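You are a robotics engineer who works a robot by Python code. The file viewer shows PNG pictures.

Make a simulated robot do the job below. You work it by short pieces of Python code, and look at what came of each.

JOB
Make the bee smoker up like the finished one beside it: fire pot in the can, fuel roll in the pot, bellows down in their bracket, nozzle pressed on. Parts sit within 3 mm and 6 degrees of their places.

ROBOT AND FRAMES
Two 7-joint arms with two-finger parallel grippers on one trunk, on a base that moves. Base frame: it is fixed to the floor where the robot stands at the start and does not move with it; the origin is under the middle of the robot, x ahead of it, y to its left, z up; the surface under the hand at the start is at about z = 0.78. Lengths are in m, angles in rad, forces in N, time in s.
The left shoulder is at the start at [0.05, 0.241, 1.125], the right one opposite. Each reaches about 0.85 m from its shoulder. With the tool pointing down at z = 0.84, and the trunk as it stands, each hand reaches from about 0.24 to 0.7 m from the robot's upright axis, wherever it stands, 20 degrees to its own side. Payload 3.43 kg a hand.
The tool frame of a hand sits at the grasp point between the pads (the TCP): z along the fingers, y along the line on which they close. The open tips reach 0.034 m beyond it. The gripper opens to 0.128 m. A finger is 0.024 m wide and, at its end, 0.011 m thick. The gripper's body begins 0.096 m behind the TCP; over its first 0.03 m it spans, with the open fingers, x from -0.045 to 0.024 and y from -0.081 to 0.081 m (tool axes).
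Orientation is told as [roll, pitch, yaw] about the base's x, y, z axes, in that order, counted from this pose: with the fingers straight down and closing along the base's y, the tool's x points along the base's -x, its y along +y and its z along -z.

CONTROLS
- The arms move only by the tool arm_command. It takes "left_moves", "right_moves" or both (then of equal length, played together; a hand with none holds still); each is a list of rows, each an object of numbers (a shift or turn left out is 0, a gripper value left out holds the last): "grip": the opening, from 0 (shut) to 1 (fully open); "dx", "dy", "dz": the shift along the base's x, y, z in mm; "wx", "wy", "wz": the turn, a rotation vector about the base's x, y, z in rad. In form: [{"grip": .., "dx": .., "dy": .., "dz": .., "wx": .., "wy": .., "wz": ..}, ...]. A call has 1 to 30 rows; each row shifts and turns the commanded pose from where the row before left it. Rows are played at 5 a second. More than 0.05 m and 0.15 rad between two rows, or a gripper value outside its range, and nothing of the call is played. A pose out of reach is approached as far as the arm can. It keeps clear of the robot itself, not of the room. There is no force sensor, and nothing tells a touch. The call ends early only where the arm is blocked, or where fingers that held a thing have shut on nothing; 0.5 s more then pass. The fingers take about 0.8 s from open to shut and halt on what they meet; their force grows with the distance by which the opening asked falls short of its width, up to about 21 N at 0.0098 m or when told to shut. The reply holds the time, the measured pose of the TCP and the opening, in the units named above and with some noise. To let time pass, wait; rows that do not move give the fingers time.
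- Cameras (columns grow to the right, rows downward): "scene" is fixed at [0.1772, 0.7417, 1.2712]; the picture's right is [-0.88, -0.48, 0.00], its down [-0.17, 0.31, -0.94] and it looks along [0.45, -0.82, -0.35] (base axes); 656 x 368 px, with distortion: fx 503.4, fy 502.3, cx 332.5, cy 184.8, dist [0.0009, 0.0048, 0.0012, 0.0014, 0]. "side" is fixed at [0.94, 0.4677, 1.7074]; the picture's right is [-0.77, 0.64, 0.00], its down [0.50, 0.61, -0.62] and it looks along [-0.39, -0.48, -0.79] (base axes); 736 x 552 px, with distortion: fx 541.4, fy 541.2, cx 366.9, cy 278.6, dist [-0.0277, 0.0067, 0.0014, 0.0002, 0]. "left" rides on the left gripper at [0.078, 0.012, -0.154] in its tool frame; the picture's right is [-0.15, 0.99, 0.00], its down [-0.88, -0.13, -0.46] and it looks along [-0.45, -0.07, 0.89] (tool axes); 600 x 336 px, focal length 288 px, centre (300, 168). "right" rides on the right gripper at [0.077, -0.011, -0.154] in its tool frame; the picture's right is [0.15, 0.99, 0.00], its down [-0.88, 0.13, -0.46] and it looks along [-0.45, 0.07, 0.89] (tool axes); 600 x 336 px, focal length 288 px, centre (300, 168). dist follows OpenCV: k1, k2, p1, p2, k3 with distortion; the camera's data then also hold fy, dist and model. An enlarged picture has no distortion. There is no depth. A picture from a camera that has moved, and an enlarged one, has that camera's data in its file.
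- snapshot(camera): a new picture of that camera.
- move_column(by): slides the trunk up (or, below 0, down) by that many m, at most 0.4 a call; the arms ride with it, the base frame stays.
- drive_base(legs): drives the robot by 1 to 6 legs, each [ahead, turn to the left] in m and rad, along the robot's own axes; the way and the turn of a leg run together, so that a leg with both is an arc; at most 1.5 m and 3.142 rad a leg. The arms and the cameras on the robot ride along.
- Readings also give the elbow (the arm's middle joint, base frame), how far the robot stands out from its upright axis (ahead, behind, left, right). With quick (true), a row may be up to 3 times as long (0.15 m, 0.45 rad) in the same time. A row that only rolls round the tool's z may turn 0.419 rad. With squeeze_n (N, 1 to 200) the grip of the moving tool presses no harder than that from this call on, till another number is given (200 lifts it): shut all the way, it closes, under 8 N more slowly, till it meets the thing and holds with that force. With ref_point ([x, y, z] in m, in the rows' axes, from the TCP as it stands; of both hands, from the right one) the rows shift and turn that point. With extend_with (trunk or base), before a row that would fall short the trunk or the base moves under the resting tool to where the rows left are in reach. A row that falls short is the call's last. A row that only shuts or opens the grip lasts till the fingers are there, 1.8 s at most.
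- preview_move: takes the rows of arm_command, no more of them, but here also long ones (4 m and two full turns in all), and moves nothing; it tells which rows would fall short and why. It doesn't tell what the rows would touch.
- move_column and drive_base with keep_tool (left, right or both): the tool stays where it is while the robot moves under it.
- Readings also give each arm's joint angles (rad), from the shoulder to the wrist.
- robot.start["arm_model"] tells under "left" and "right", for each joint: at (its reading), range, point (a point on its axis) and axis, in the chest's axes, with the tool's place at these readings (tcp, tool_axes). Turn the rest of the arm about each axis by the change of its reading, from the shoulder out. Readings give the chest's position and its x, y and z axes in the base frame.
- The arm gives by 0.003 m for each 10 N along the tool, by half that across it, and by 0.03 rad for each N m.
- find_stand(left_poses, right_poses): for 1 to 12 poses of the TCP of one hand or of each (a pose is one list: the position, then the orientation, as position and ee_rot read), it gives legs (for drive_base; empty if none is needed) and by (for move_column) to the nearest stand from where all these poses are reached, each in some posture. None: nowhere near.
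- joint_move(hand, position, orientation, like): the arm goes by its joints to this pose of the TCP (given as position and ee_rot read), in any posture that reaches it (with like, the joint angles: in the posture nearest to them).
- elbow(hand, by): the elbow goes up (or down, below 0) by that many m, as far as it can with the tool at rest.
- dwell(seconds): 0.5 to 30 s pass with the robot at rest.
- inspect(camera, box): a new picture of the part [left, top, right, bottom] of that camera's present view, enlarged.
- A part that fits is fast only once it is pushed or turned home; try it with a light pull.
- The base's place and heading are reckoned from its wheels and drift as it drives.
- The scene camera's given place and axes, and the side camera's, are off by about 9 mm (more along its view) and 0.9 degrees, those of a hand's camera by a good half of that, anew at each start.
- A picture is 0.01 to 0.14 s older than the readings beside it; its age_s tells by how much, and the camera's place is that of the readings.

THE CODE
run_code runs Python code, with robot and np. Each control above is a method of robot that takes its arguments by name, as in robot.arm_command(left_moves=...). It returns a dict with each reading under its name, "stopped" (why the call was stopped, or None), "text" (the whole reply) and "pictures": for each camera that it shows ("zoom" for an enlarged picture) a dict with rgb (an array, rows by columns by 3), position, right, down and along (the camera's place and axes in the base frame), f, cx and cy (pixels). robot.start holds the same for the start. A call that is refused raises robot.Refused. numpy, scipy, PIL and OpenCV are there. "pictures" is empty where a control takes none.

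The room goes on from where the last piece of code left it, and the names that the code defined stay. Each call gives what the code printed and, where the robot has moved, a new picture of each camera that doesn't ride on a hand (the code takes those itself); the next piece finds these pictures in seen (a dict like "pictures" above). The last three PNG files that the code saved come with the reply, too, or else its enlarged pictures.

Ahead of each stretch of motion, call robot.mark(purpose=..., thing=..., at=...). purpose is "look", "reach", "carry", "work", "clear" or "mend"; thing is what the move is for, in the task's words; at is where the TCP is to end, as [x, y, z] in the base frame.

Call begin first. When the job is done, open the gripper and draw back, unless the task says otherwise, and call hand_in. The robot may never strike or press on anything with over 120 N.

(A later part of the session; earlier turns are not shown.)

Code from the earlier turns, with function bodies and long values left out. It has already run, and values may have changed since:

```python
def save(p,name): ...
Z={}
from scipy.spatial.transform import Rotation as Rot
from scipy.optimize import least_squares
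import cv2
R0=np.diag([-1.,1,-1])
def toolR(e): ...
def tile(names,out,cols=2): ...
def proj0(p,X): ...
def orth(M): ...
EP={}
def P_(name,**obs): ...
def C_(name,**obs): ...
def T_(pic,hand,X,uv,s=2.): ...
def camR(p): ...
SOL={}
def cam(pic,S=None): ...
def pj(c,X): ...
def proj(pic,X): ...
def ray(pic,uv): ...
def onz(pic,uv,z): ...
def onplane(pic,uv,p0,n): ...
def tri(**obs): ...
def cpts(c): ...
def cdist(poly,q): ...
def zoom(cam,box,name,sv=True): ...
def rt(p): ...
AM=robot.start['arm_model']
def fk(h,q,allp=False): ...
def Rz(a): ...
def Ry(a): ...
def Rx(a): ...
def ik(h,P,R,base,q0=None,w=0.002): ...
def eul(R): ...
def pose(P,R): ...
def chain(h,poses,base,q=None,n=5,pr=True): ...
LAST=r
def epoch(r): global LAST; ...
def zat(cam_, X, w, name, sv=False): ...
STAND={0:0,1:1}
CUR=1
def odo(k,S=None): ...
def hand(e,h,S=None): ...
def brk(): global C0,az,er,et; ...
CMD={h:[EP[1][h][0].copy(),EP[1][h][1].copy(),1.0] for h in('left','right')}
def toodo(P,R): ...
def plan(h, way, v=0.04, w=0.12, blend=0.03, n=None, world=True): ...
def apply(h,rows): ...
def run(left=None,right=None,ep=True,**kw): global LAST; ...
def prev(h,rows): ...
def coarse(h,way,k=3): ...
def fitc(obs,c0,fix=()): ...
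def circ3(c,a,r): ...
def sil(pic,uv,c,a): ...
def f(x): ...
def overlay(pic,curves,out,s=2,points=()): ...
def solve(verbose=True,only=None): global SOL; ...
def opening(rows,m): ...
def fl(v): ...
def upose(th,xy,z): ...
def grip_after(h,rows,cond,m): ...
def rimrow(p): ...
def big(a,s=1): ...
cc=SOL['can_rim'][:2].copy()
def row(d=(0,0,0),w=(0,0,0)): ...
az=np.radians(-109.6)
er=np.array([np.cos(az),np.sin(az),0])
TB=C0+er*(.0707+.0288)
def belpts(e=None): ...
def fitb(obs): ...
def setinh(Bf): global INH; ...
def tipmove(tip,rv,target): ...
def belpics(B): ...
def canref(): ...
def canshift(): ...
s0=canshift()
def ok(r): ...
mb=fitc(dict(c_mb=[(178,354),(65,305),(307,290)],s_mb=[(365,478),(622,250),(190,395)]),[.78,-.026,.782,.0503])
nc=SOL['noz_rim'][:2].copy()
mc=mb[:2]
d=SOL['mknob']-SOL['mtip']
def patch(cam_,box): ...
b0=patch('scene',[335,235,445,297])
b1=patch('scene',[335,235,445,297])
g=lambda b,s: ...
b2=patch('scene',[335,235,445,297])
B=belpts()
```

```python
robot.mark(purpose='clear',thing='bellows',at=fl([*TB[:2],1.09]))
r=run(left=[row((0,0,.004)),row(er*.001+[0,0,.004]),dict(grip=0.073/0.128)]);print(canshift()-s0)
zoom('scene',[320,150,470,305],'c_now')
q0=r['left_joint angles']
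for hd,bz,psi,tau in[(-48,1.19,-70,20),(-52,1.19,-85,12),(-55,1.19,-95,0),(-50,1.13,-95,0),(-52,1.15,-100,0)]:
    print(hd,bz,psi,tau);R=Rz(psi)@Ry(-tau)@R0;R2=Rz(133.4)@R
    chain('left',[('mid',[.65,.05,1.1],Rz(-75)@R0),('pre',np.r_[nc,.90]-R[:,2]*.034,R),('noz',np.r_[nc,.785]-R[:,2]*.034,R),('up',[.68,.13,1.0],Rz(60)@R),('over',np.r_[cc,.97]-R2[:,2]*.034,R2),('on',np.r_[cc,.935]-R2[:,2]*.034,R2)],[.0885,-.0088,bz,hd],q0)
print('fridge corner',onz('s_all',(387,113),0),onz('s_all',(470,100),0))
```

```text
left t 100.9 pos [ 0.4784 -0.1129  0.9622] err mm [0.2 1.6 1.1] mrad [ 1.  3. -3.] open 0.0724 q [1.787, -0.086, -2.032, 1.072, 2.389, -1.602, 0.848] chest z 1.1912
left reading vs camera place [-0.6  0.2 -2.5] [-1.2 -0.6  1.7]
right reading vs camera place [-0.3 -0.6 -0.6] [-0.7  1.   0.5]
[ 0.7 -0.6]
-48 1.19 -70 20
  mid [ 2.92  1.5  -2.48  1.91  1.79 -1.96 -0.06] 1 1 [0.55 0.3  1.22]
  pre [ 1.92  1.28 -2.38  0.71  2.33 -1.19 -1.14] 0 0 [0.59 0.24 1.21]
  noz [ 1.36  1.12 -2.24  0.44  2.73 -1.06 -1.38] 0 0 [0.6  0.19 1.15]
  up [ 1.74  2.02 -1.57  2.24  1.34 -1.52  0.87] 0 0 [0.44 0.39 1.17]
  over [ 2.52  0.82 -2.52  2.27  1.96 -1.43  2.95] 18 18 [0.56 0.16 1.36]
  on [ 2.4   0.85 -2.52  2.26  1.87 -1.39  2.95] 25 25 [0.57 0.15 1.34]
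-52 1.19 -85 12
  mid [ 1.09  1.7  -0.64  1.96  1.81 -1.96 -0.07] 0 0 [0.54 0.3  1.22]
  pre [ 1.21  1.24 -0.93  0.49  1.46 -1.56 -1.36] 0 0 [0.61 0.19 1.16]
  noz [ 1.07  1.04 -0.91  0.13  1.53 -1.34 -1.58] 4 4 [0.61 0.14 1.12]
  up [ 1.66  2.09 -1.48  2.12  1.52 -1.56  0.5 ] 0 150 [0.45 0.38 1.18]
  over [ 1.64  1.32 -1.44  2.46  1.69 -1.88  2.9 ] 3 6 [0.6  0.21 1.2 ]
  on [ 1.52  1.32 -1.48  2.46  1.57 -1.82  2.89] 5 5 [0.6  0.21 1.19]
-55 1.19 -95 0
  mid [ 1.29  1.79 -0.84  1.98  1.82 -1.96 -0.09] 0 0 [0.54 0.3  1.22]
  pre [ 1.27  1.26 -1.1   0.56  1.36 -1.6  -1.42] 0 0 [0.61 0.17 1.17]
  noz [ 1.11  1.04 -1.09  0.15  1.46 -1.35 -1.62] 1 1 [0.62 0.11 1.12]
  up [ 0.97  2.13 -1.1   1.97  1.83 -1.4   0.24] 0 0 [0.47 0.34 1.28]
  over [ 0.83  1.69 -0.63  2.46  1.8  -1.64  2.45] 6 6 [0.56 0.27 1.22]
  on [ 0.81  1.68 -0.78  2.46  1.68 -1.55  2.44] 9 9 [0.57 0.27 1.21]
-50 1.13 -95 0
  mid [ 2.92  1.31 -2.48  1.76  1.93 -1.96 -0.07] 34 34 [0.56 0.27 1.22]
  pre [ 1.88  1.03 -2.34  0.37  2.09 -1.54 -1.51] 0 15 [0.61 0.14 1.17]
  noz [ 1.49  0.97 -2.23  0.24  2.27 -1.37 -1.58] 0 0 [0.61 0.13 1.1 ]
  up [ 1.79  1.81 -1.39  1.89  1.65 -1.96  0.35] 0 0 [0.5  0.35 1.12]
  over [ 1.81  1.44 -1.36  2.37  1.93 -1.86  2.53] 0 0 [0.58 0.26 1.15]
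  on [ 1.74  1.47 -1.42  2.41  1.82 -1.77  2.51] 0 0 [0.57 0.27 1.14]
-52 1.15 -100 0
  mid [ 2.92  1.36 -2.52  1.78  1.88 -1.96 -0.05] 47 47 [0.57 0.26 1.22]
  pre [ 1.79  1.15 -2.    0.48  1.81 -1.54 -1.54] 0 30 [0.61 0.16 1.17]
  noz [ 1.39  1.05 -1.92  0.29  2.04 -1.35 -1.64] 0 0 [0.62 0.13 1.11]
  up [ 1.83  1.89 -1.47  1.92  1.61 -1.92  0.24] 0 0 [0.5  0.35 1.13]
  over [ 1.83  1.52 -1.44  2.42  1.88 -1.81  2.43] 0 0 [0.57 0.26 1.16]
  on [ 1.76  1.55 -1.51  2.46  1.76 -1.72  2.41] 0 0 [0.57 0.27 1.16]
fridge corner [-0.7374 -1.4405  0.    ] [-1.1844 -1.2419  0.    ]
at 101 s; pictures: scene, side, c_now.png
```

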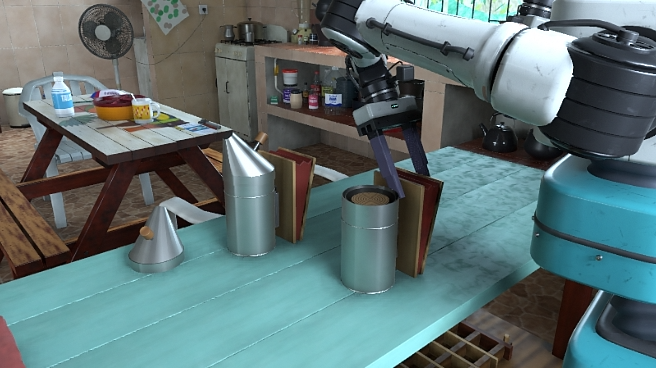

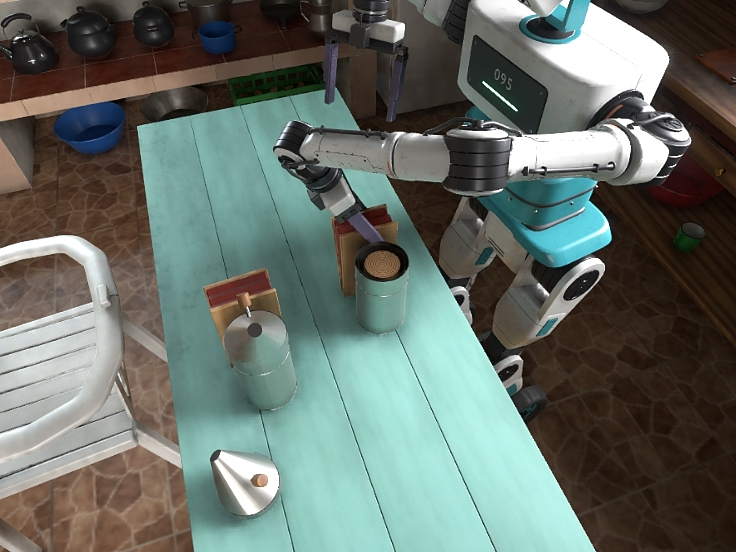

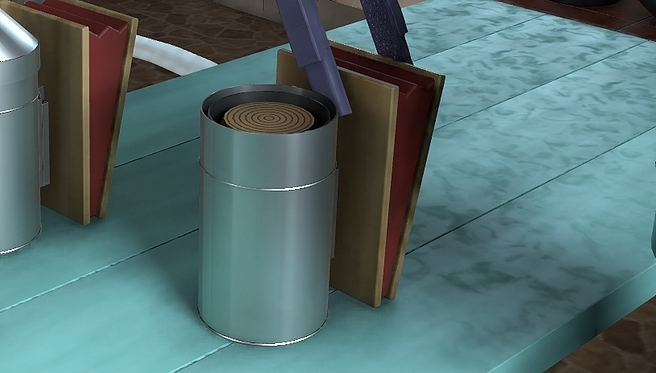

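```python
rg=np.array(AM['left']['range'])
def ikm(P,R,base,q0):
    Rb=Rz(base[3]); Pl=Rb.T@(np.array(P)-np.array(base[:3])); Rl=Rb.T@R
    def f(q):
        p,r=fk('left',q); m=np.minimum(q-rg[:,0],rg[:,1]-q)
        return np.r_[p-Pl,0.2*Rot.from_matrix(r@Rl.T).as_rotvec(),0.004*np.exp(-m/.15)]
    o=least_squares(f,q0,bounds=(rg[:,0],rg[:,1]),max_nfev=40); q=o.x
    return q,np.linalg.norm(o.fun[:6]),np.minimum(q-rg[:,0],rg[:,1]-q).min()
for hd in(-35,-42,-50):
  for psi in(-55,-65,-75):
    for tau in(20,28,36):
        R=Rz(psi)@Ry(-tau)@R0;R2=Rz(133.4)@R;b=[.0885,-.0088,1.19,hd]
        q1,e1,m1=ikm(np.r_[nc,.788]-R[:,2]*.034,R,b,[1.3,1.,-1.8,.7,2.1,-.9,-1.])
        if e1>.001 or q1[3]<.35: continue
        q2,e2,m2=ikm(np.r_[cc,.94]-R2[:,2]*.034,R2,b,[2.,.6,-2.,2.1,2.,-1.5,2.7])
        print(hd,psi,tau,'pick q4',q1[3].round(2),'place',q2.round(2),round(e2*1000,1),m2.round(2))
zoom('scene',[540,270,656,368],'c_hip',False);zoom('side',[500,195,630,310],'s_hip',False);tile(['s_hip','c_hip'],'t.png')
```

```text
-35 -55 28 pick q4 0.57 place [ 2.34  0.19 -2.57  1.93  2.24 -1.23  3.  ] 4.8 0.0
-35 -55 36 pick q4 0.68 place [ 2.28  0.07 -2.57  1.84  2.28 -1.33  3.  ] 5.4 0.0
-42 -55 20 pick q4 0.63 place [ 2.39  0.58 -2.57  2.08  2.1  -1.27  3.  ] 23.0 0.0
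-42 -55 28 pick q4 0.76 place [ 2.34  0.42 -2.57  1.99  2.17 -1.33  3.  ] 24.0 0.0
-42 -55 36 pick q4 0.83 place [ 2.27  0.29 -2.57  1.9   2.22 -1.41  3.  ] 24.9 0.0
-42 -65 20 pick q4 0.38 place [ 2.43  0.55 -2.57  2.18  2.01 -1.22  3.  ] 9.2 0.0
-42 -65 28 pick q4 0.5 place [ 2.38  0.38 -2.57  2.1   2.09 -1.26  3.  ] 12.3 0.0
-42 -65 36 pick q4 0.53 place [ 2.32  0.24 -2.57  2.01  2.15 -1.33  3.  ] 14.9 0.0
-50 -55 20 pick q4 0.79 place [ 2.42  0.92 -2.57  2.16  1.98 -1.44  3.  ] 41.8 0.0
-50 -55 28 pick q4 0.88 place [ 2.34  0.73 -2.57  2.07  2.07 -1.46  3.  ] 44.6 0.0
-50 -55 36 pick q4 0.93 place [ 2.27  0.57 -2.57  1.98  2.13 -1.51  3.  ] 46.3 0.0
-50 -65 20 pick q4 0.62 place [ 2.45  0.9  -2.57  2.26  1.91 -1.41  3.  ] 26.5 0.0
-50 -65 28 pick q4 0.67 place [ 2.38  0.7  -2.57  2.17  1.99 -1.42  3.  ] 32.1 0.0
-50 -65 36 pick q4 0.67 place [ 2.31  0.53 -2.57  2.09  2.07 -1.45  3.  ] 36.2 0.0
at 101 s; pictures: t.png
```

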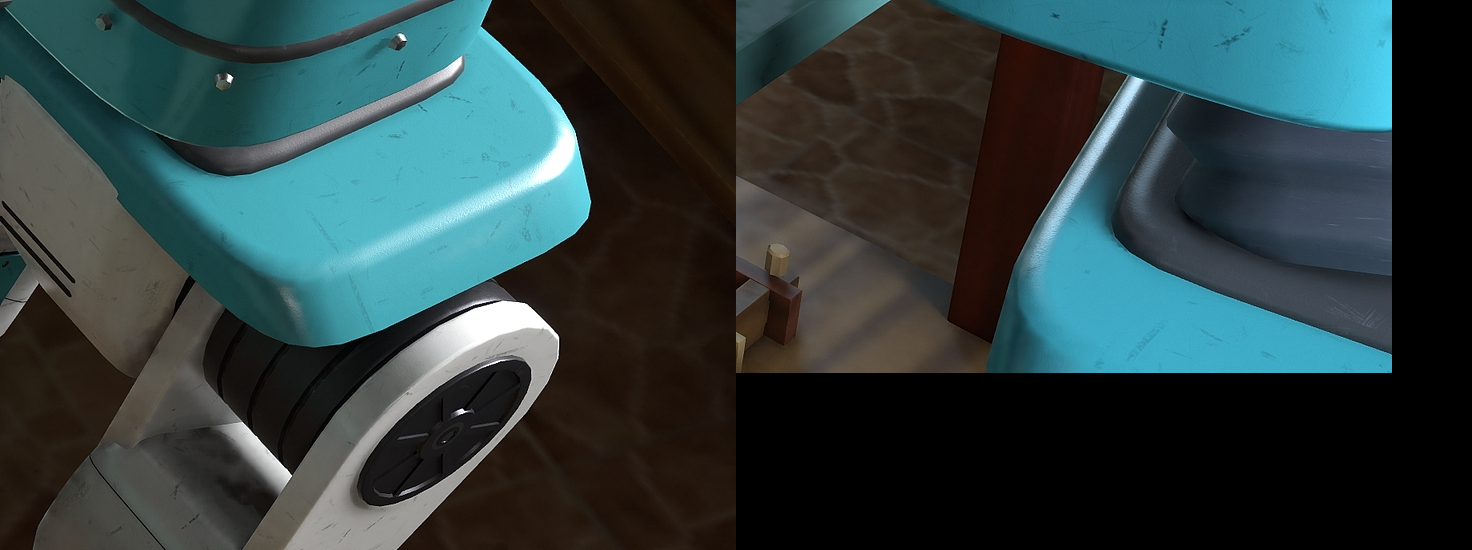

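```python
psi,tau=-55,18
RN=Rz(psi)@Ry(-tau)@R0@Rz(180);RN2=Rz(133.4)@RN;b=[.0885,-.0088,1.19,-42]
print(ikm(np.r_[nc,.786]-RN[:,2]*.034,RN,b,[1.3,1.,-1.8,.7,2.1,-.9,2.2]));print(ikm(np.r_[cc,.94]-RN2[:,2]*.034,RN2,b,[2.,.6,-2.,2.1,2.,-1.5,0.]));print(ikm(np.r_[cc,1.0]-RN2[:,2]*.034,RN2,b,[2.,.6,-2.,2.1,2.,-1.5,0.]))
P,R=hand(max(EP),'left');Ro,to=odo(CUR);Pc=Ro@CMD['left'][0]+to;Rc=Ro@CMD['left'][1]
PMID=[.63,.08,1.07];RMID=Rz(35)@R0
rows=[row((0,0,z)) for z in(.006,.012,.018,.022)];sv=list(CMD['left']);apply('left',rows)
rows+=plan('left',[(Pc+[.02,.02,.115],Rz(-12)@Ry(22)@R0,None),(PMID,RMID,None)],v=0.036,w=0.125,blend=0.03);CMD['left']=sv
rows[5]['grip']=1.0
t=robot.preview_move(left_moves=rows)['text'];print(len(rows),t)
if 'every row' in t:
    robot.mark(purpose='clear',thing='bellows',at=PMID)
    r=run(left=rows);print(canshift()-s0)
    zoom('side',[310,190,440,340],'s_now');zoom('scene',[200,125,470,305],'c_now')
```

```text
(array([ 1.2455,  1.0621, -1.648 ,  0.5696,  2.0454, -1.0252,  2.2849]), np.float64(2.328323041045478e-06), np.float64(0.5347261918577428))
(array([ 2.059 ,  0.8608, -2.1074,  2.1809,  1.7984, -1.5817,  0.1611]), np.float64(7.092382434660102e-06), np.float64(0.3323584454878179))
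(array([ 2.2798,  0.8351, -2.1518,  2.1545,  1.9778, -1.6292,  0.0904]), np.float64(4.604553696631347e-06), np.float64(0.35875711407111543))
16 every row is in reach
left t 104.6 pos [0.6292 0.0827 1.0679] err mm [ 0.3  2.  -2.1] mrad [2. 2. 1.] open 0.1281 q [2.199, 0.522, -2.176, 1.475, 2.136, -1.403, 1.546] chest z 1.1924
left reading vs camera place [ 0.7 -0.3  0.3] [-0.7 -0.1  3.3]
right reading vs camera place [-0.2 -0.7 -0.6] [-0.7  1.2  0.7]
[ 0.7 -0.5]
at 105 s; pictures: scene, side, s_now.png, c_now.png
```

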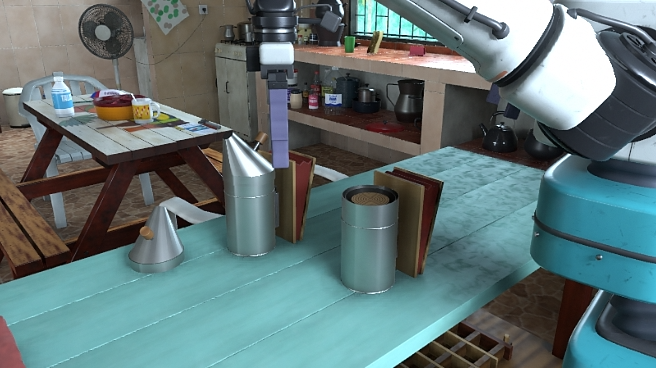

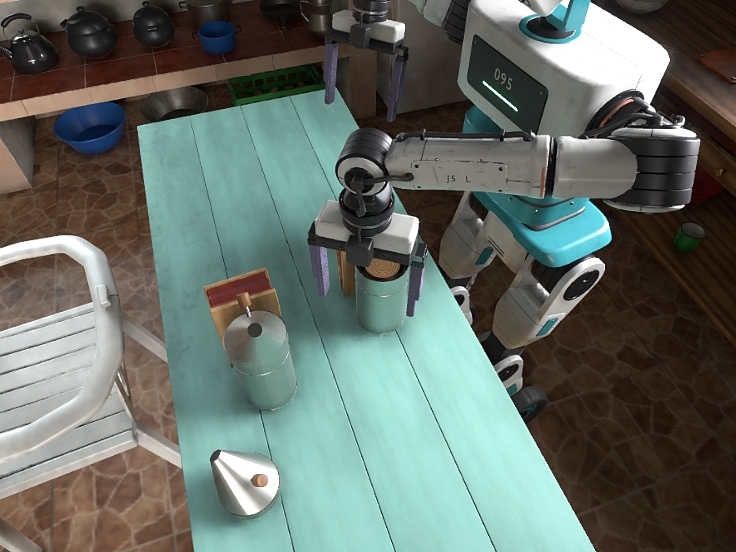

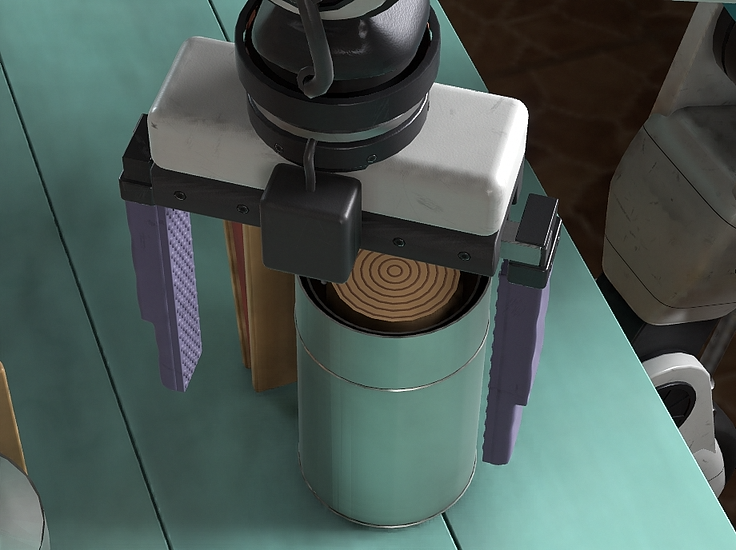

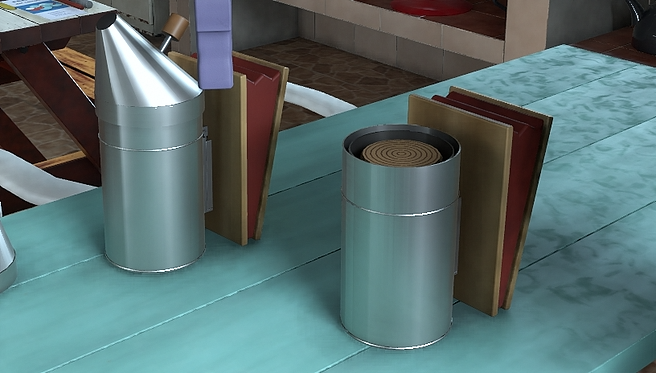

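```python
robot.mark(purpose='reach',thing='nozzle',at=fl(np.r_[nc,.786]-RN[:,2]*.034))
r=robot.drive_base(legs=[[0.0,-0.53]],keep_tool='left');print(r['text'])
for e in EP: STAND.setdefault(e,1)
CUR=2;SOL['odo_2']=SOL['odo_1'].copy();e=epoch(r);STAND[e]=2
for h in('left','right'): CMD[h]=[EP[e][h][0].copy(),EP[e][h][1].copy(),1.0]
P,R=hand(e,'left');zat('side',P-[0,0,.02],140,'s_f9');zat('scene',P-[0,0,.03],90,'c_f9');zoom('left',[0,0,600,336],'l_9',False);zoom('right',[0,0,600,336],'r_9',False)
tile(['s_f9','c_f9'],'t.png');tile(['l_9','r_9'],'t2.png')
for n in('s_f9','c_f9'): print(n,[proj(n,P+R@np.array([x,s*0.065,0.0335])).round(1) for s in(-1,1) for x in(-0.0117,0.0117)])
```

```text
clock: 109.8
left_position: [0.6295, 0.0819, 1.0685]
left_ee_rot: [-0.002, 0.003, 0.611]
left_opening: 0.1281
left_joint angles: [2.744, 1.48, -2.414, 1.991, 1.789, -1.829, 1.84]
left_elbow: [0.5116, 0.3456, 1.2237]
right_position: [0.1734, -0.3788, 1.1003]
right_ee_rot: [0.0, -0.249, -0.096]
right_opening: 0.1279
right_joint angles: [1.932, 1.21, -1.337, 2.417, -1.196, 1.639, -2.505]
right_elbow: [-0.1342, -0.5101, 1.2384]
trunk travel left (down, up): [-0.362, 0.039]
robot x, y, heading: [0.0922, -0.0087, -0.729]
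stands out: [0.425, 0.28, 0.611, 0.585]
chest position: [0.0889, -0.0091, 1.1914]
chest axes: [[0.7456, -0.6664, -0.0001], [0.6664, 0.7456, 0.0], [0.0, -0.0001, 1.0]]
left reading vs camera place [ 0.6 -1.4  1.4] [-0.1 -1.5 -0.9]
right reading vs camera place [-1.6 -1.1 -1.6] [-0.7  3.4  0. ]
s_f9 [array([147.4, 284.1]), array([172.8, 224.4]), array([573.4, 385.5]), array([592.3, 322.5])]
c_f9 [array([282.2, 129.8]), array([380.1, 126.9]), array([281.8, 300.5]), array([395.3, 296.6])]
at 110 s; pictures: scene, side, t.png, t2.png
```

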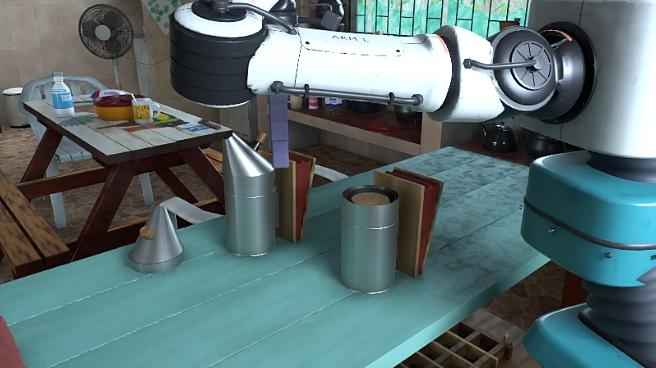

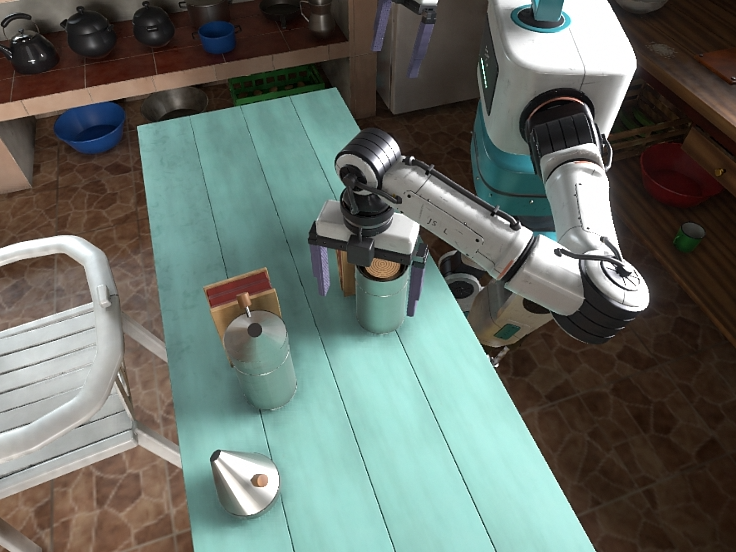

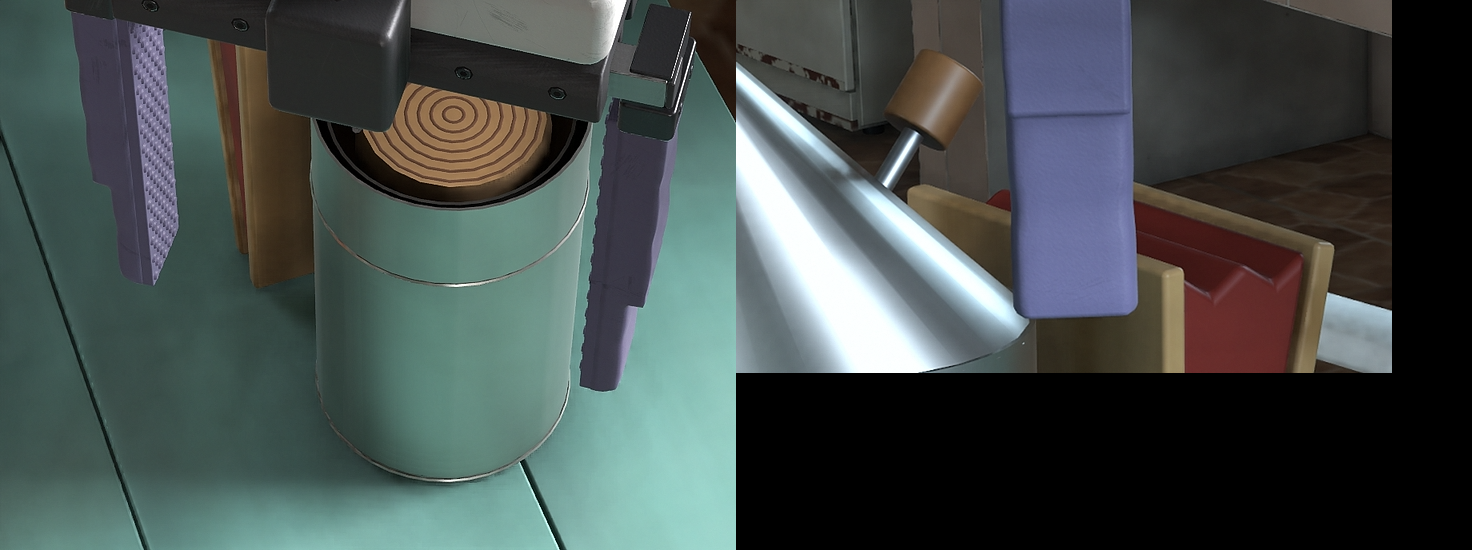

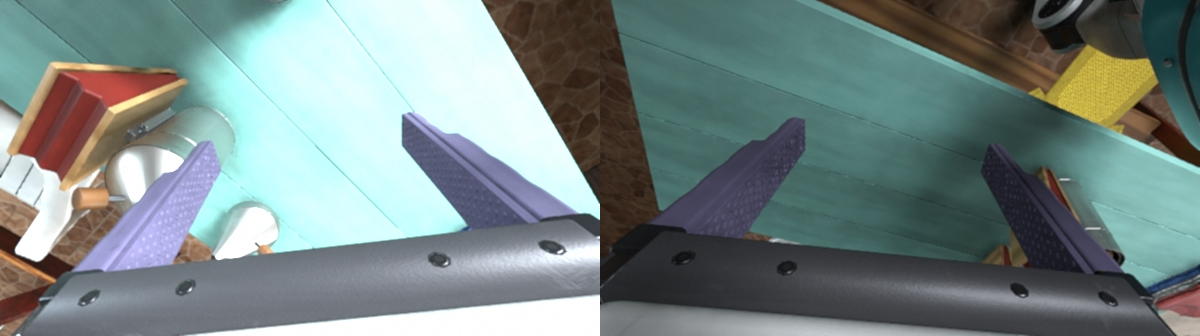

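```python
T_('s_f9','left',[-.012,-.064,.034],(154,286));T_('s_f9','left',[.012,-.064,.034],(179,226));T_('s_f9','left',[-.012,.064,.034],(580,387))
C_('noz_rim',c_n2=[(201,275),(478,240),(305,321),(420,293)]);C_('noz_base',c_n2=[(305,369),(484,285),(205,325)])
solve(only=('can_rim','noz','odo','knob'))
nc=SOL['noz_rim'][:2].copy();cc=SOL['can_rim'][:2].copy();ZT=SOL['noz_base'][2]
ef=np.array([np.cos(np.radians(psi)),np.sin(np.radians(psi)),0])
TIPC=np.r_[nc,ZT+.0072]+ef*.003;GN=TIPC-RN[:,2]*.034;PREN=GN-RN[:,2]*.06
rows=plan('left',[([.79,.20,1.01],Rz(-25)@Rz(psi)@Ry(-10)@R0@Rz(180),None),(GN-RN[:,2]*.125,RN,None),(PREN,RN,None)],v=0.034,w=0.12,blend=0.035)
sv=list(CMD['left']);apply('left',rows);rest=coarse('left',[(GN,RN)]);CMD['left']=sv
t=robot.preview_move(left_moves=rows+rest)['text'];print(len(rows),t)
def npose(xy,z,a): return (np.r_[xy,z]+Rz(a)@(GN-np.r_[nc,ZT]),Rz(a)@RN,None)   # nozzle base at xy,z, turned by a
NW=[npose(nc+[-.01,.012],ZT+.04,0),npose([.76,.20],.91,-75),npose([.62,.13],.985,-160),npose(cc,.99,-226.6),npose(cc,.93,-226.6)]
prev('left',coarse('left',[(PREN,RN),(GN,RN)]+NW,4))
```

```text
can_rim [ 0.5124 -0.0206  0.9498  0.0493] [0.6 0.6 0.9 0.1]
knob [0.8931 0.1517 0.8641] [1.2 1.3 1.5]
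noz_rim [0.9112 0.116  0.8001 0.0522] [1.1 1.1 1.1 0.2]
noz_base [0.9112 0.116  0.7801 0.0526] [1.1 1.1 1.1 0.2]
odo_1 [ 0.001  -0.0005 -0.0012] [0.7 0.6 1.6]
odo_2 [-0.      0.001  -0.0001] [1.1 1.4 6.5]
cost 55.89429940653422 rms 0.5294017530370461 [(('s_model', 'mnoz_rim', [528.0, 335.0]), 3.2), (('s_model', 'mnoz_rim', [390.0, 234.0]), -2.6), (('r_br3', 'can_bead', [560.0, 306.0]), -2.1), (('c_n2', 'noz_rim', [420.0, 293.0]), -2.1)]
18 every row is in reach
28 rows: every row is in reach
at 110 s; pictures: scene, side
```

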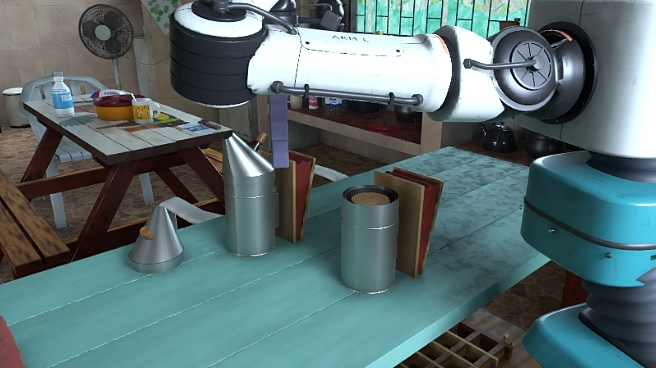

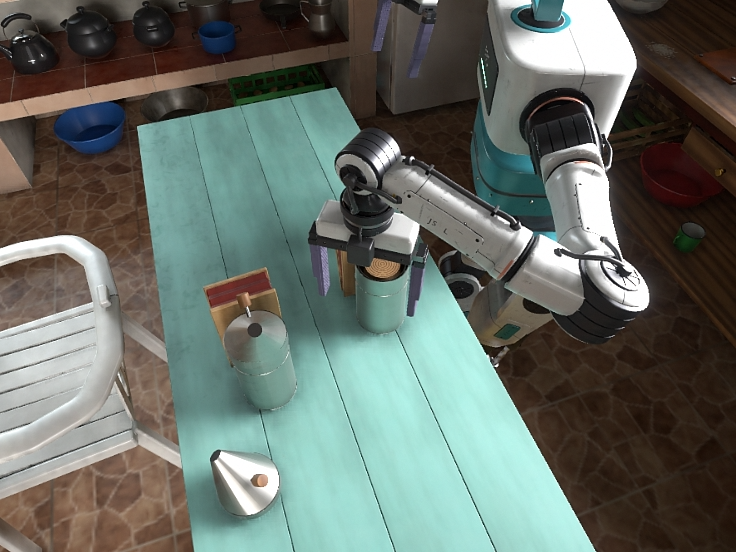

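```python
robot.mark(purpose='reach',thing='nozzle',at=fl(GN))
r=run(left=rows);print(r['left_elbow'])
P,R=hand(max(EP),'left');zat('side',[*nc,.84],140,'s_f10');zat('scene',[*nc,.84],150,'c_f10');zat('left',[*nc,.82],290,'l_10')
tile(['s_f10','c_f10'],'t.png');overlay('l_10',[cpts(SOL['noz_rim'])],'t2.png',2,points=[SOL['knob']])
for n in('s_f10','c_f10'): print(n,[proj(n,P+R@np.array([x,s*0.065,0.0335])).round(1) for s in(-1,1) for x in(-0.0117,0.0117)])
```

```text
left t 113.9 pos [0.8964 0.1372 0.8765] err mm [ 0.1  0.8 -0.2] mrad [ 2. -3. -2.] open 0.1281 q [1.609, 1.182, -2.068, 0.792, 2.143, -1.021, 2.365] chest z 1.1912
left reading vs camera place [ 0.2 -0.4 -0.1] [-0.2  1.6 -2.9]
right reading vs camera place [-1.6 -1.1 -1.6] [-1.1  3.  -0.3]
[0.5733, 0.2595, 1.1884]
s_f10 [array([364. , 513.7]), array([289.4, 484. ]), array([535. ,  99.9]), array([467.2,  72.1])]
c_f10 [array([162.7, 220.7]), array([175.1, 183.3]), array([469.9, 207.6]), array([476.5, 170.9])]
at 114 s; pictures: scene, side, t.png, t2.png
```

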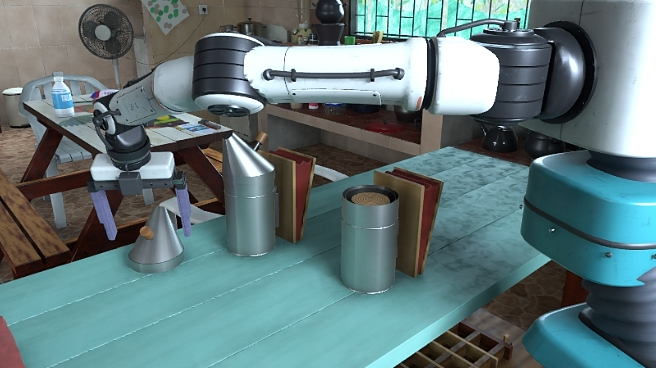

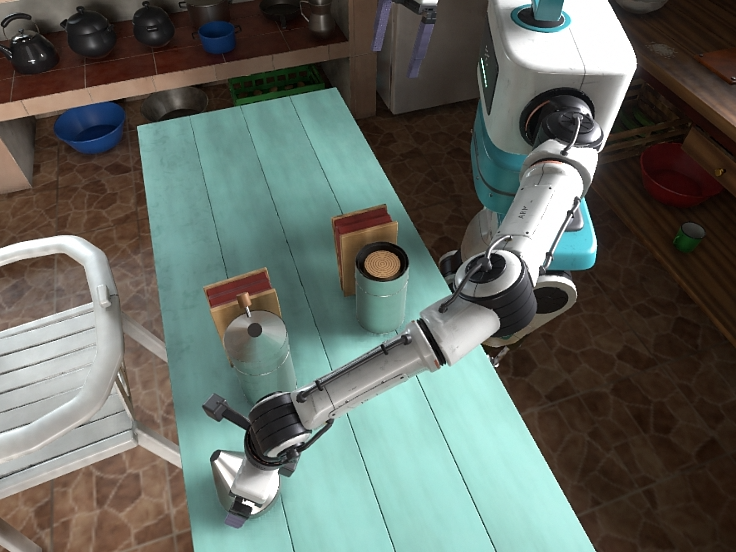

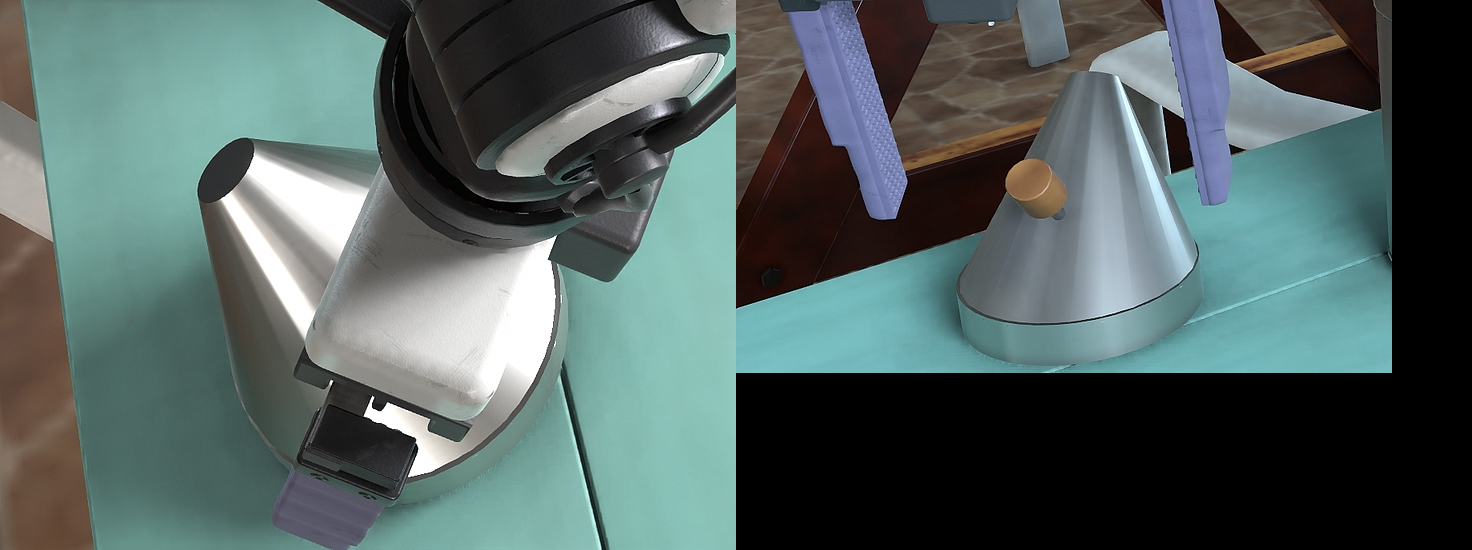

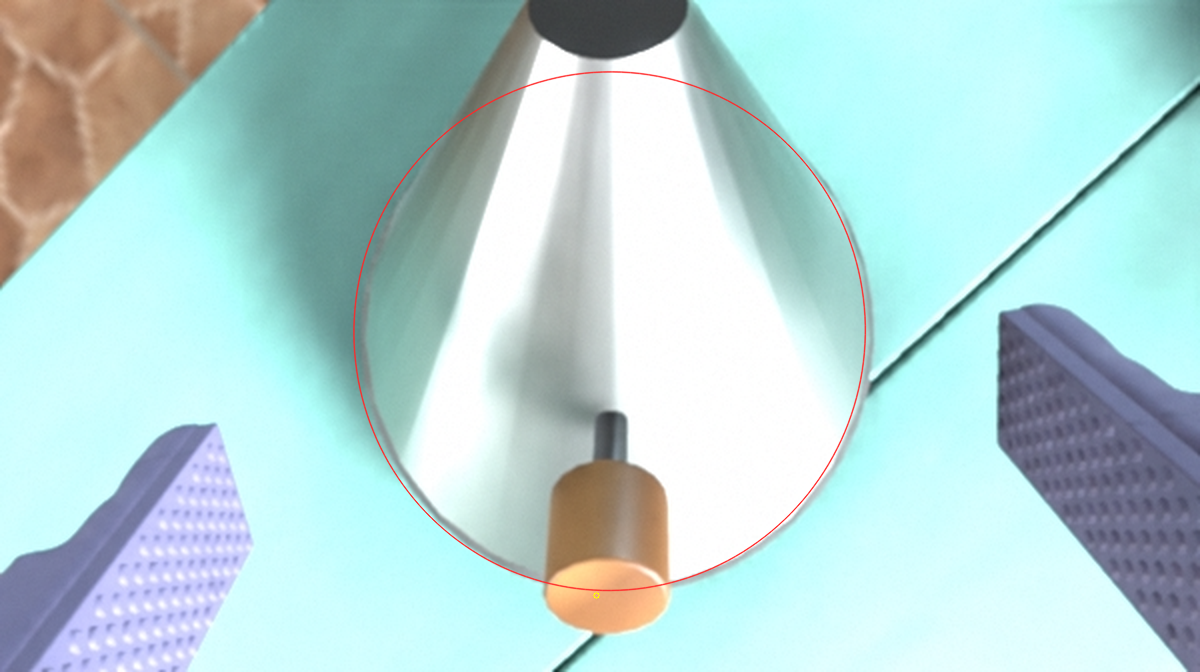

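```python
C_('noz_rim',l_10=[(181.5,165),(435.5,163),(219,258),(398,257),(350,289)]);P_('knob',l_10=(303.5,298))
T_('c_f10','left',[-.012,-.064,.034],(159,218));T_('c_f10','left',[.012,-.064,.034],(171,181));T_('c_f10','left',[-.012,.064,.034],(466,205))
solve(only=('noz','odo_2','knob','stem','can_base'))
nc=SOL['noz_rim'][:2].copy();cc=SOL['can_rim'][:2].copy();ZT=SOL['noz_base'][2]
d=SOL['knob'][:2]-nc;KA=np.degrees(np.arctan2(d[1],d[0]));print('knob az',KA,np.linalg.norm(d))
d=SOL['knob']-onz('s_f10',(226,171),ZT+.095);print('tip-knob az',np.degrees(np.arctan2(d[1],d[0])))
GN=np.r_[nc,ZT+.0068]+ef*.003-RN[:,2]*.034
P,R=hand(max(EP),'left');d=GN-P;print(d)
robot.mark(purpose='reach',thing='nozzle',at=fl(GN))
r=run(left=[row(d*f) for f in(.12,.24,.28,.2,.11,.05)],ep=False)
if np.linalg.norm(np.array(r['left_position'])-CMD['left'][0])<0.004 and not r['stopped']:
    r=run(left=[dict(grip=0.0)])
zat('scene',[*nc,.83],150,'c_f11',True);zoom('left',[0,0,600,336],'l_11')
```

```text
can_base [ 0.5121 -0.0206  0.7817  0.0502] [0.6 0.6 1.  0.2]
stem [0.9057 0.1268 0.8313] [1.2 1.4 1.5]
knob [0.8926 0.1516 0.8635] [1.1 1.2 1.3]
noz_rim [0.9107 0.116  0.7996 0.0521] [1.  1.1 1.  0.1]
noz_base [0.9107 0.1159 0.7796 0.0526] [1.  1.1 1.  0.2]
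odo_2 [ 0.0006  0.0015 -0.0003] [1.  1.2 3.8]
cost 57.76750612771608 rms 0.5258100342262252 [(('s_model', 'mnoz_rim', [528.0, 335.0]), 3.0), (('s_model', 'mnoz_rim', [390.0, 234.0]), -2.6), (('r_br3', 'can_bead', [560.0, 306.0]), -2.1), (('c_n2', 'noz_rim', [420.0, 293.0]), -2.1)]
knob az 116.94577732636422 0.04001725150992859
tip-knob az 117.04088060291889
[ 0.009  -0.0163 -0.0581]
left t 115.3 pos [0.9049 0.12   0.8191] err mm [-0.4 -0.   0.5] mrad [ 3. -2. -3.] open 0.1281 q [1.374, 1.038, -1.983, 0.579, 2.283, -0.962, 2.253] chest z 1.1912
left t 116.5 pos [0.9049 0.1199 0.8192] err mm [-0.4 -0.1  0.6] mrad [ 4. -3. -4.] open 0.1066 q [1.375, 1.04, -1.983, 0.585, 2.281, -0.958, 2.255] chest z 1.1912
left reading vs camera place [-0.6  0.8 -0.4] [-2.5  1.   1.1]
right reading vs camera place [-1.5 -1.1 -1.5] [-1.   3.3 -0.2]
at 117 s; pictures: scene, side, c_f11.png, l_11.png
```

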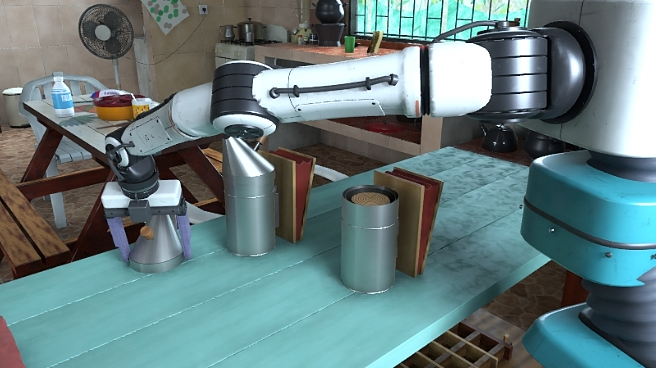

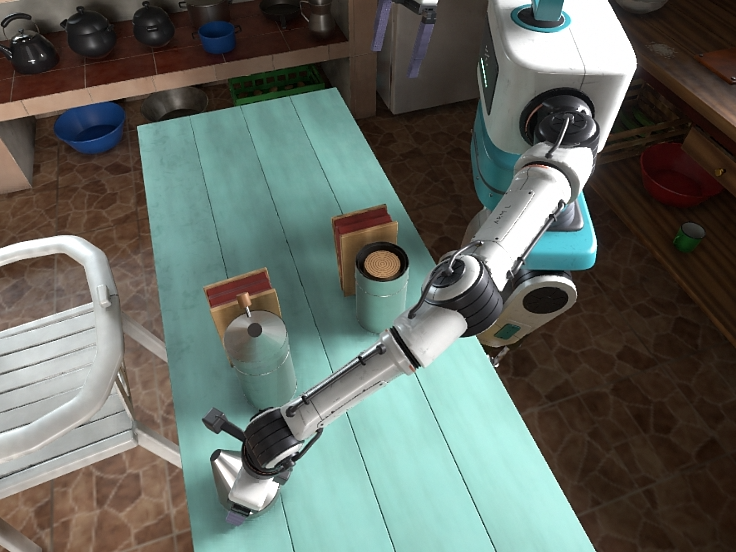

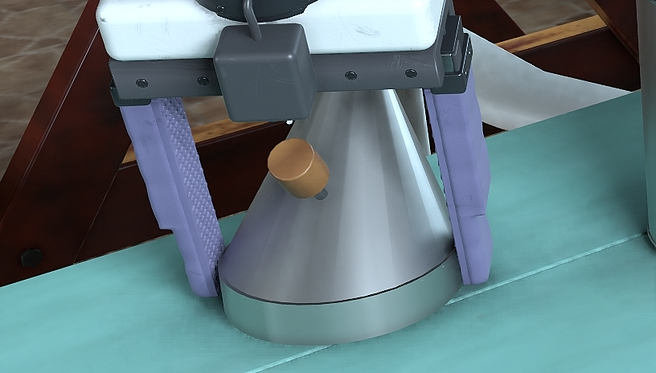

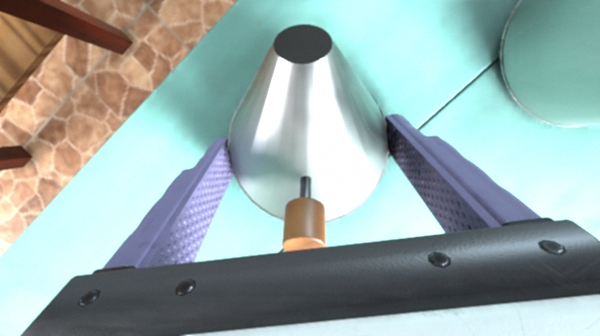

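```python
P,R=hand(max(EP),'left');INN=(R.T@(np.r_[nc,ZT]-P),R.T@Rz(KA))  # nozzle frame: x toward the knob
A=np.degrees(az)-KA;print(A)
robot.mark(purpose='carry',thing='nozzle',at=fl(npose(cc,.932,A)[0]))
up=[row((0,0,.005)),row((-.002,.002,.012)),row((-.004,.004,.013))]
sv=list(CMD['left']);apply('left',up)
rows=plan('left',[npose([.76,.20],.91,-80),npose([.60,.10],.99,-170),npose(cc,.975,A)],v=0.04,w=0.14,blend=0.08,n=30);CMD['left']=sv
print(max(np.linalg.norm([x['wx'],x['wy'],x['wz']]) for x in rows),max(np.linalg.norm([x['dx'],x['dy'],x['dz']]) for x in rows))
r=run(left=up,ep=False)
p=robot.snapshot(camera='left')['pictures']['left']['rgb']; s=cv2.phaseCorrelate(g(Z['l_11']['rgb'],np.s_[170:250,264:344]),g(p,np.s_[170:250,264:344]));print(s)
t=robot.preview_move(left_moves=rows)['text'];print(t)
if r['left_opening']>0.104 and np.abs(s[0]).max()<3 and 'every row' in t:
    r=run(left=rows)
    zat('side',[*cc,.99],130,'s_n3');zat('scene',[*cc,1.0],170,'c_n3');zoom('left',[0,0,600,336],'l_12',False);zoom('right',[0,0,600,336],'r_12',False)
    tile(['s_n3','c_n3'],'t.png');tile(['l_11','l_12','r_12'],'t2.png')
```

```text
-226.54577732636423
0.141280696103333 22.27636209816937
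left t 117.6 pos [0.8979 0.1249 0.849 ] err mm [-1.4 -1.1  0.4] mrad [ 2.  3. -4.] open 0.1066 q [1.527, 1.117, -2.091, 0.721, 2.243, -0.974, 2.321] chest z 1.1912
((0.07097070979598641, -0.04426730722736494), 0.8721696396172046)
every row is in reach
left t 124.1 pos [ 0.5101 -0.03    1.0149] err mm [ 0.  -0.6  0.8] mrad [-1.  0. -0.] open 0.1066 q [1.941, 0.92, -1.82, 2.171, 1.836, -1.796, 0.176] chest z 1.1909
left reading vs camera place [-1.5 -0.1 -0.6] [ 0.9 -0.9  2.3]
right reading vs camera place [-1.5 -1.1 -1.7] [-1.2  3.3  0. ]
at 124 s; pictures: scene, side, t.png, t2.png
```

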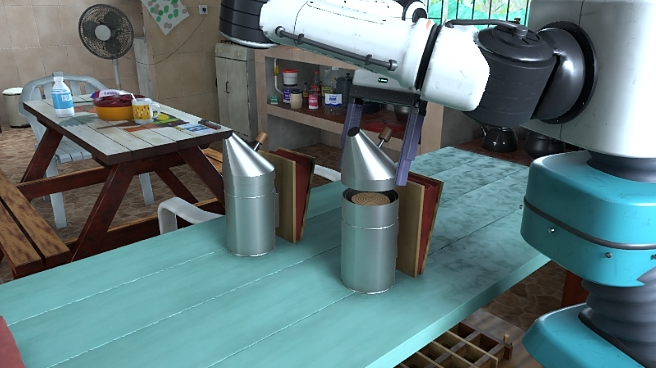

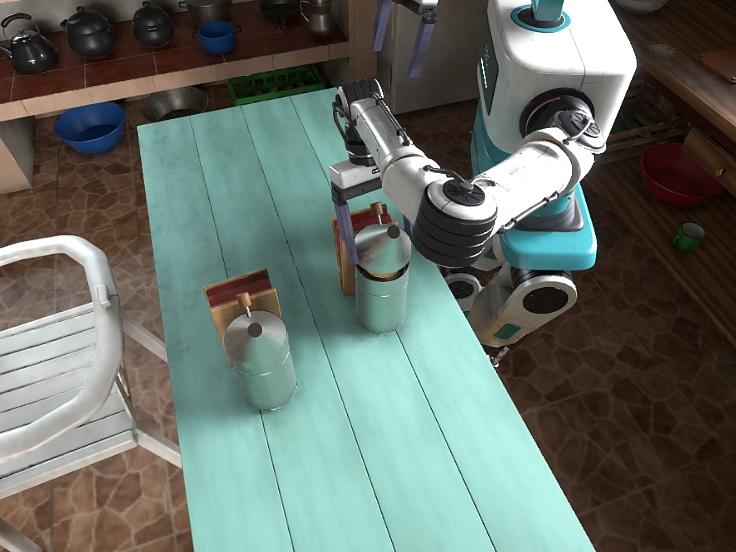

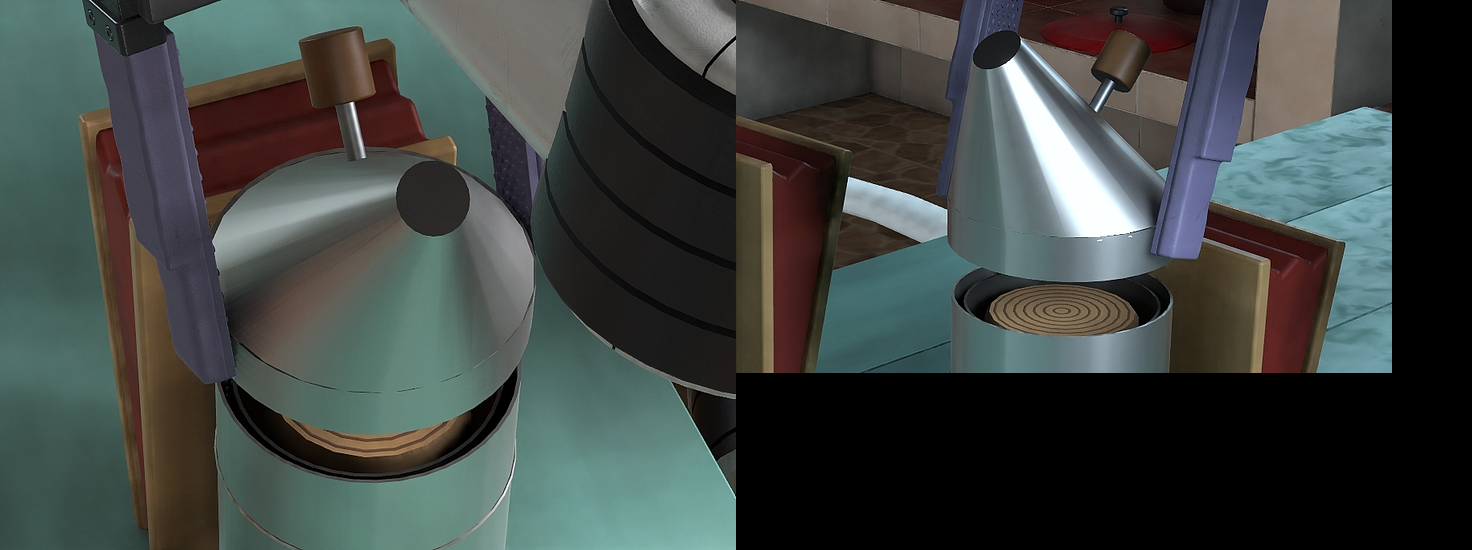

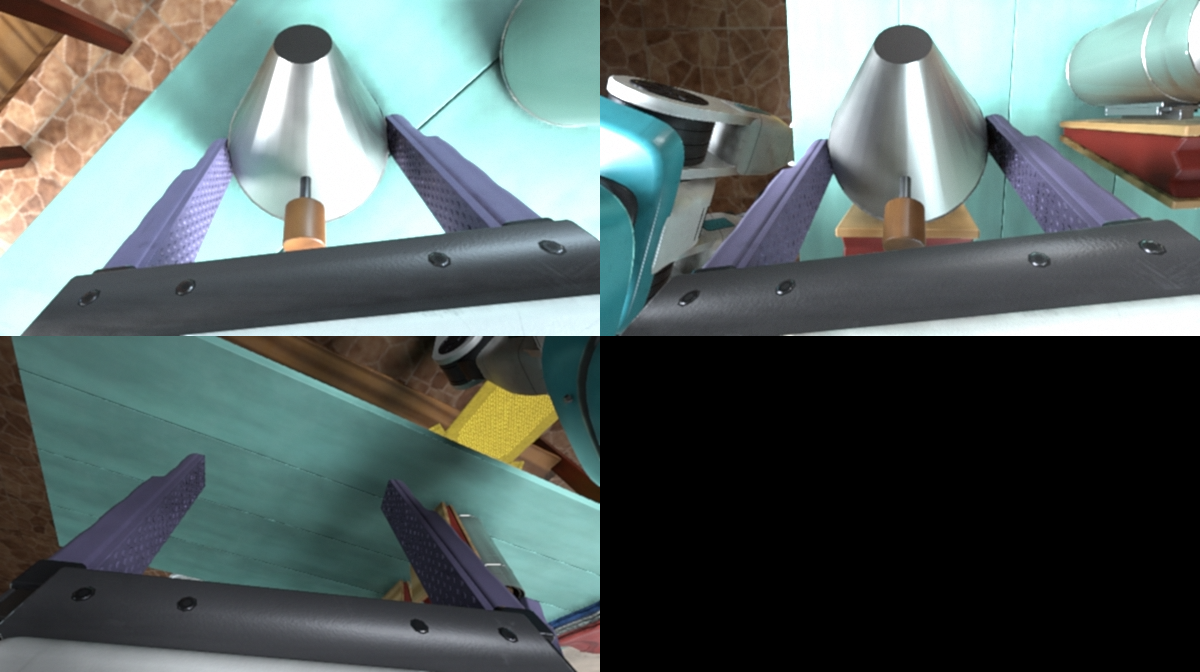

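```python
zat('side',[*cc,.968],84,'s_n4');zat('scene',[*cc,.968],90,'c_n4')
cv=[cpts(SOL['can_rim']),cpts([*cc,.975,.0527]),cpts([*cc,.995,.0522])]
tile(['s_n4','c_n4'],'t.png');tile([overlay(n,cv,None,1,points=[[*cc,.9422]]) for n in('s_n4','c_n4')],'t2.png')
k=tri(s_n3=(330,33),c_n3=(395,39));tp=tri(s_n3=(433,198),c_n3=(261,49));d=k-tp;print(k,tp,np.degrees(np.arctan2(d[1],d[0])),'pitch',np.degrees(np.arctan2(d[2],np.linalg.norm(d[:2]))))
d=SOL['mknob']-SOL['mtip'];print('model pitch (leans 1.6)',np.degrees(np.arctan2(d[2],np.linalg.norm(d[:2]))),SOL['mnoz_rim'],SOL['m_bead'],SOL['can_bead'])
```

```text
[ 0.4994 -0.0576  1.0612] [0.5266 0.0219 1.0711] -108.93253442266308 pitch -6.732069982087288
model pitch (leans 1.6) -8.716815293526727 [ 0.7806 -0.0254  0.9529  0.0522] [ 0.7807 -0.0254  0.9099  0.0514] [ 0.5121 -0.0206  0.9082  0.0506]
at 124 s; pictures: t.png, t2.png
```

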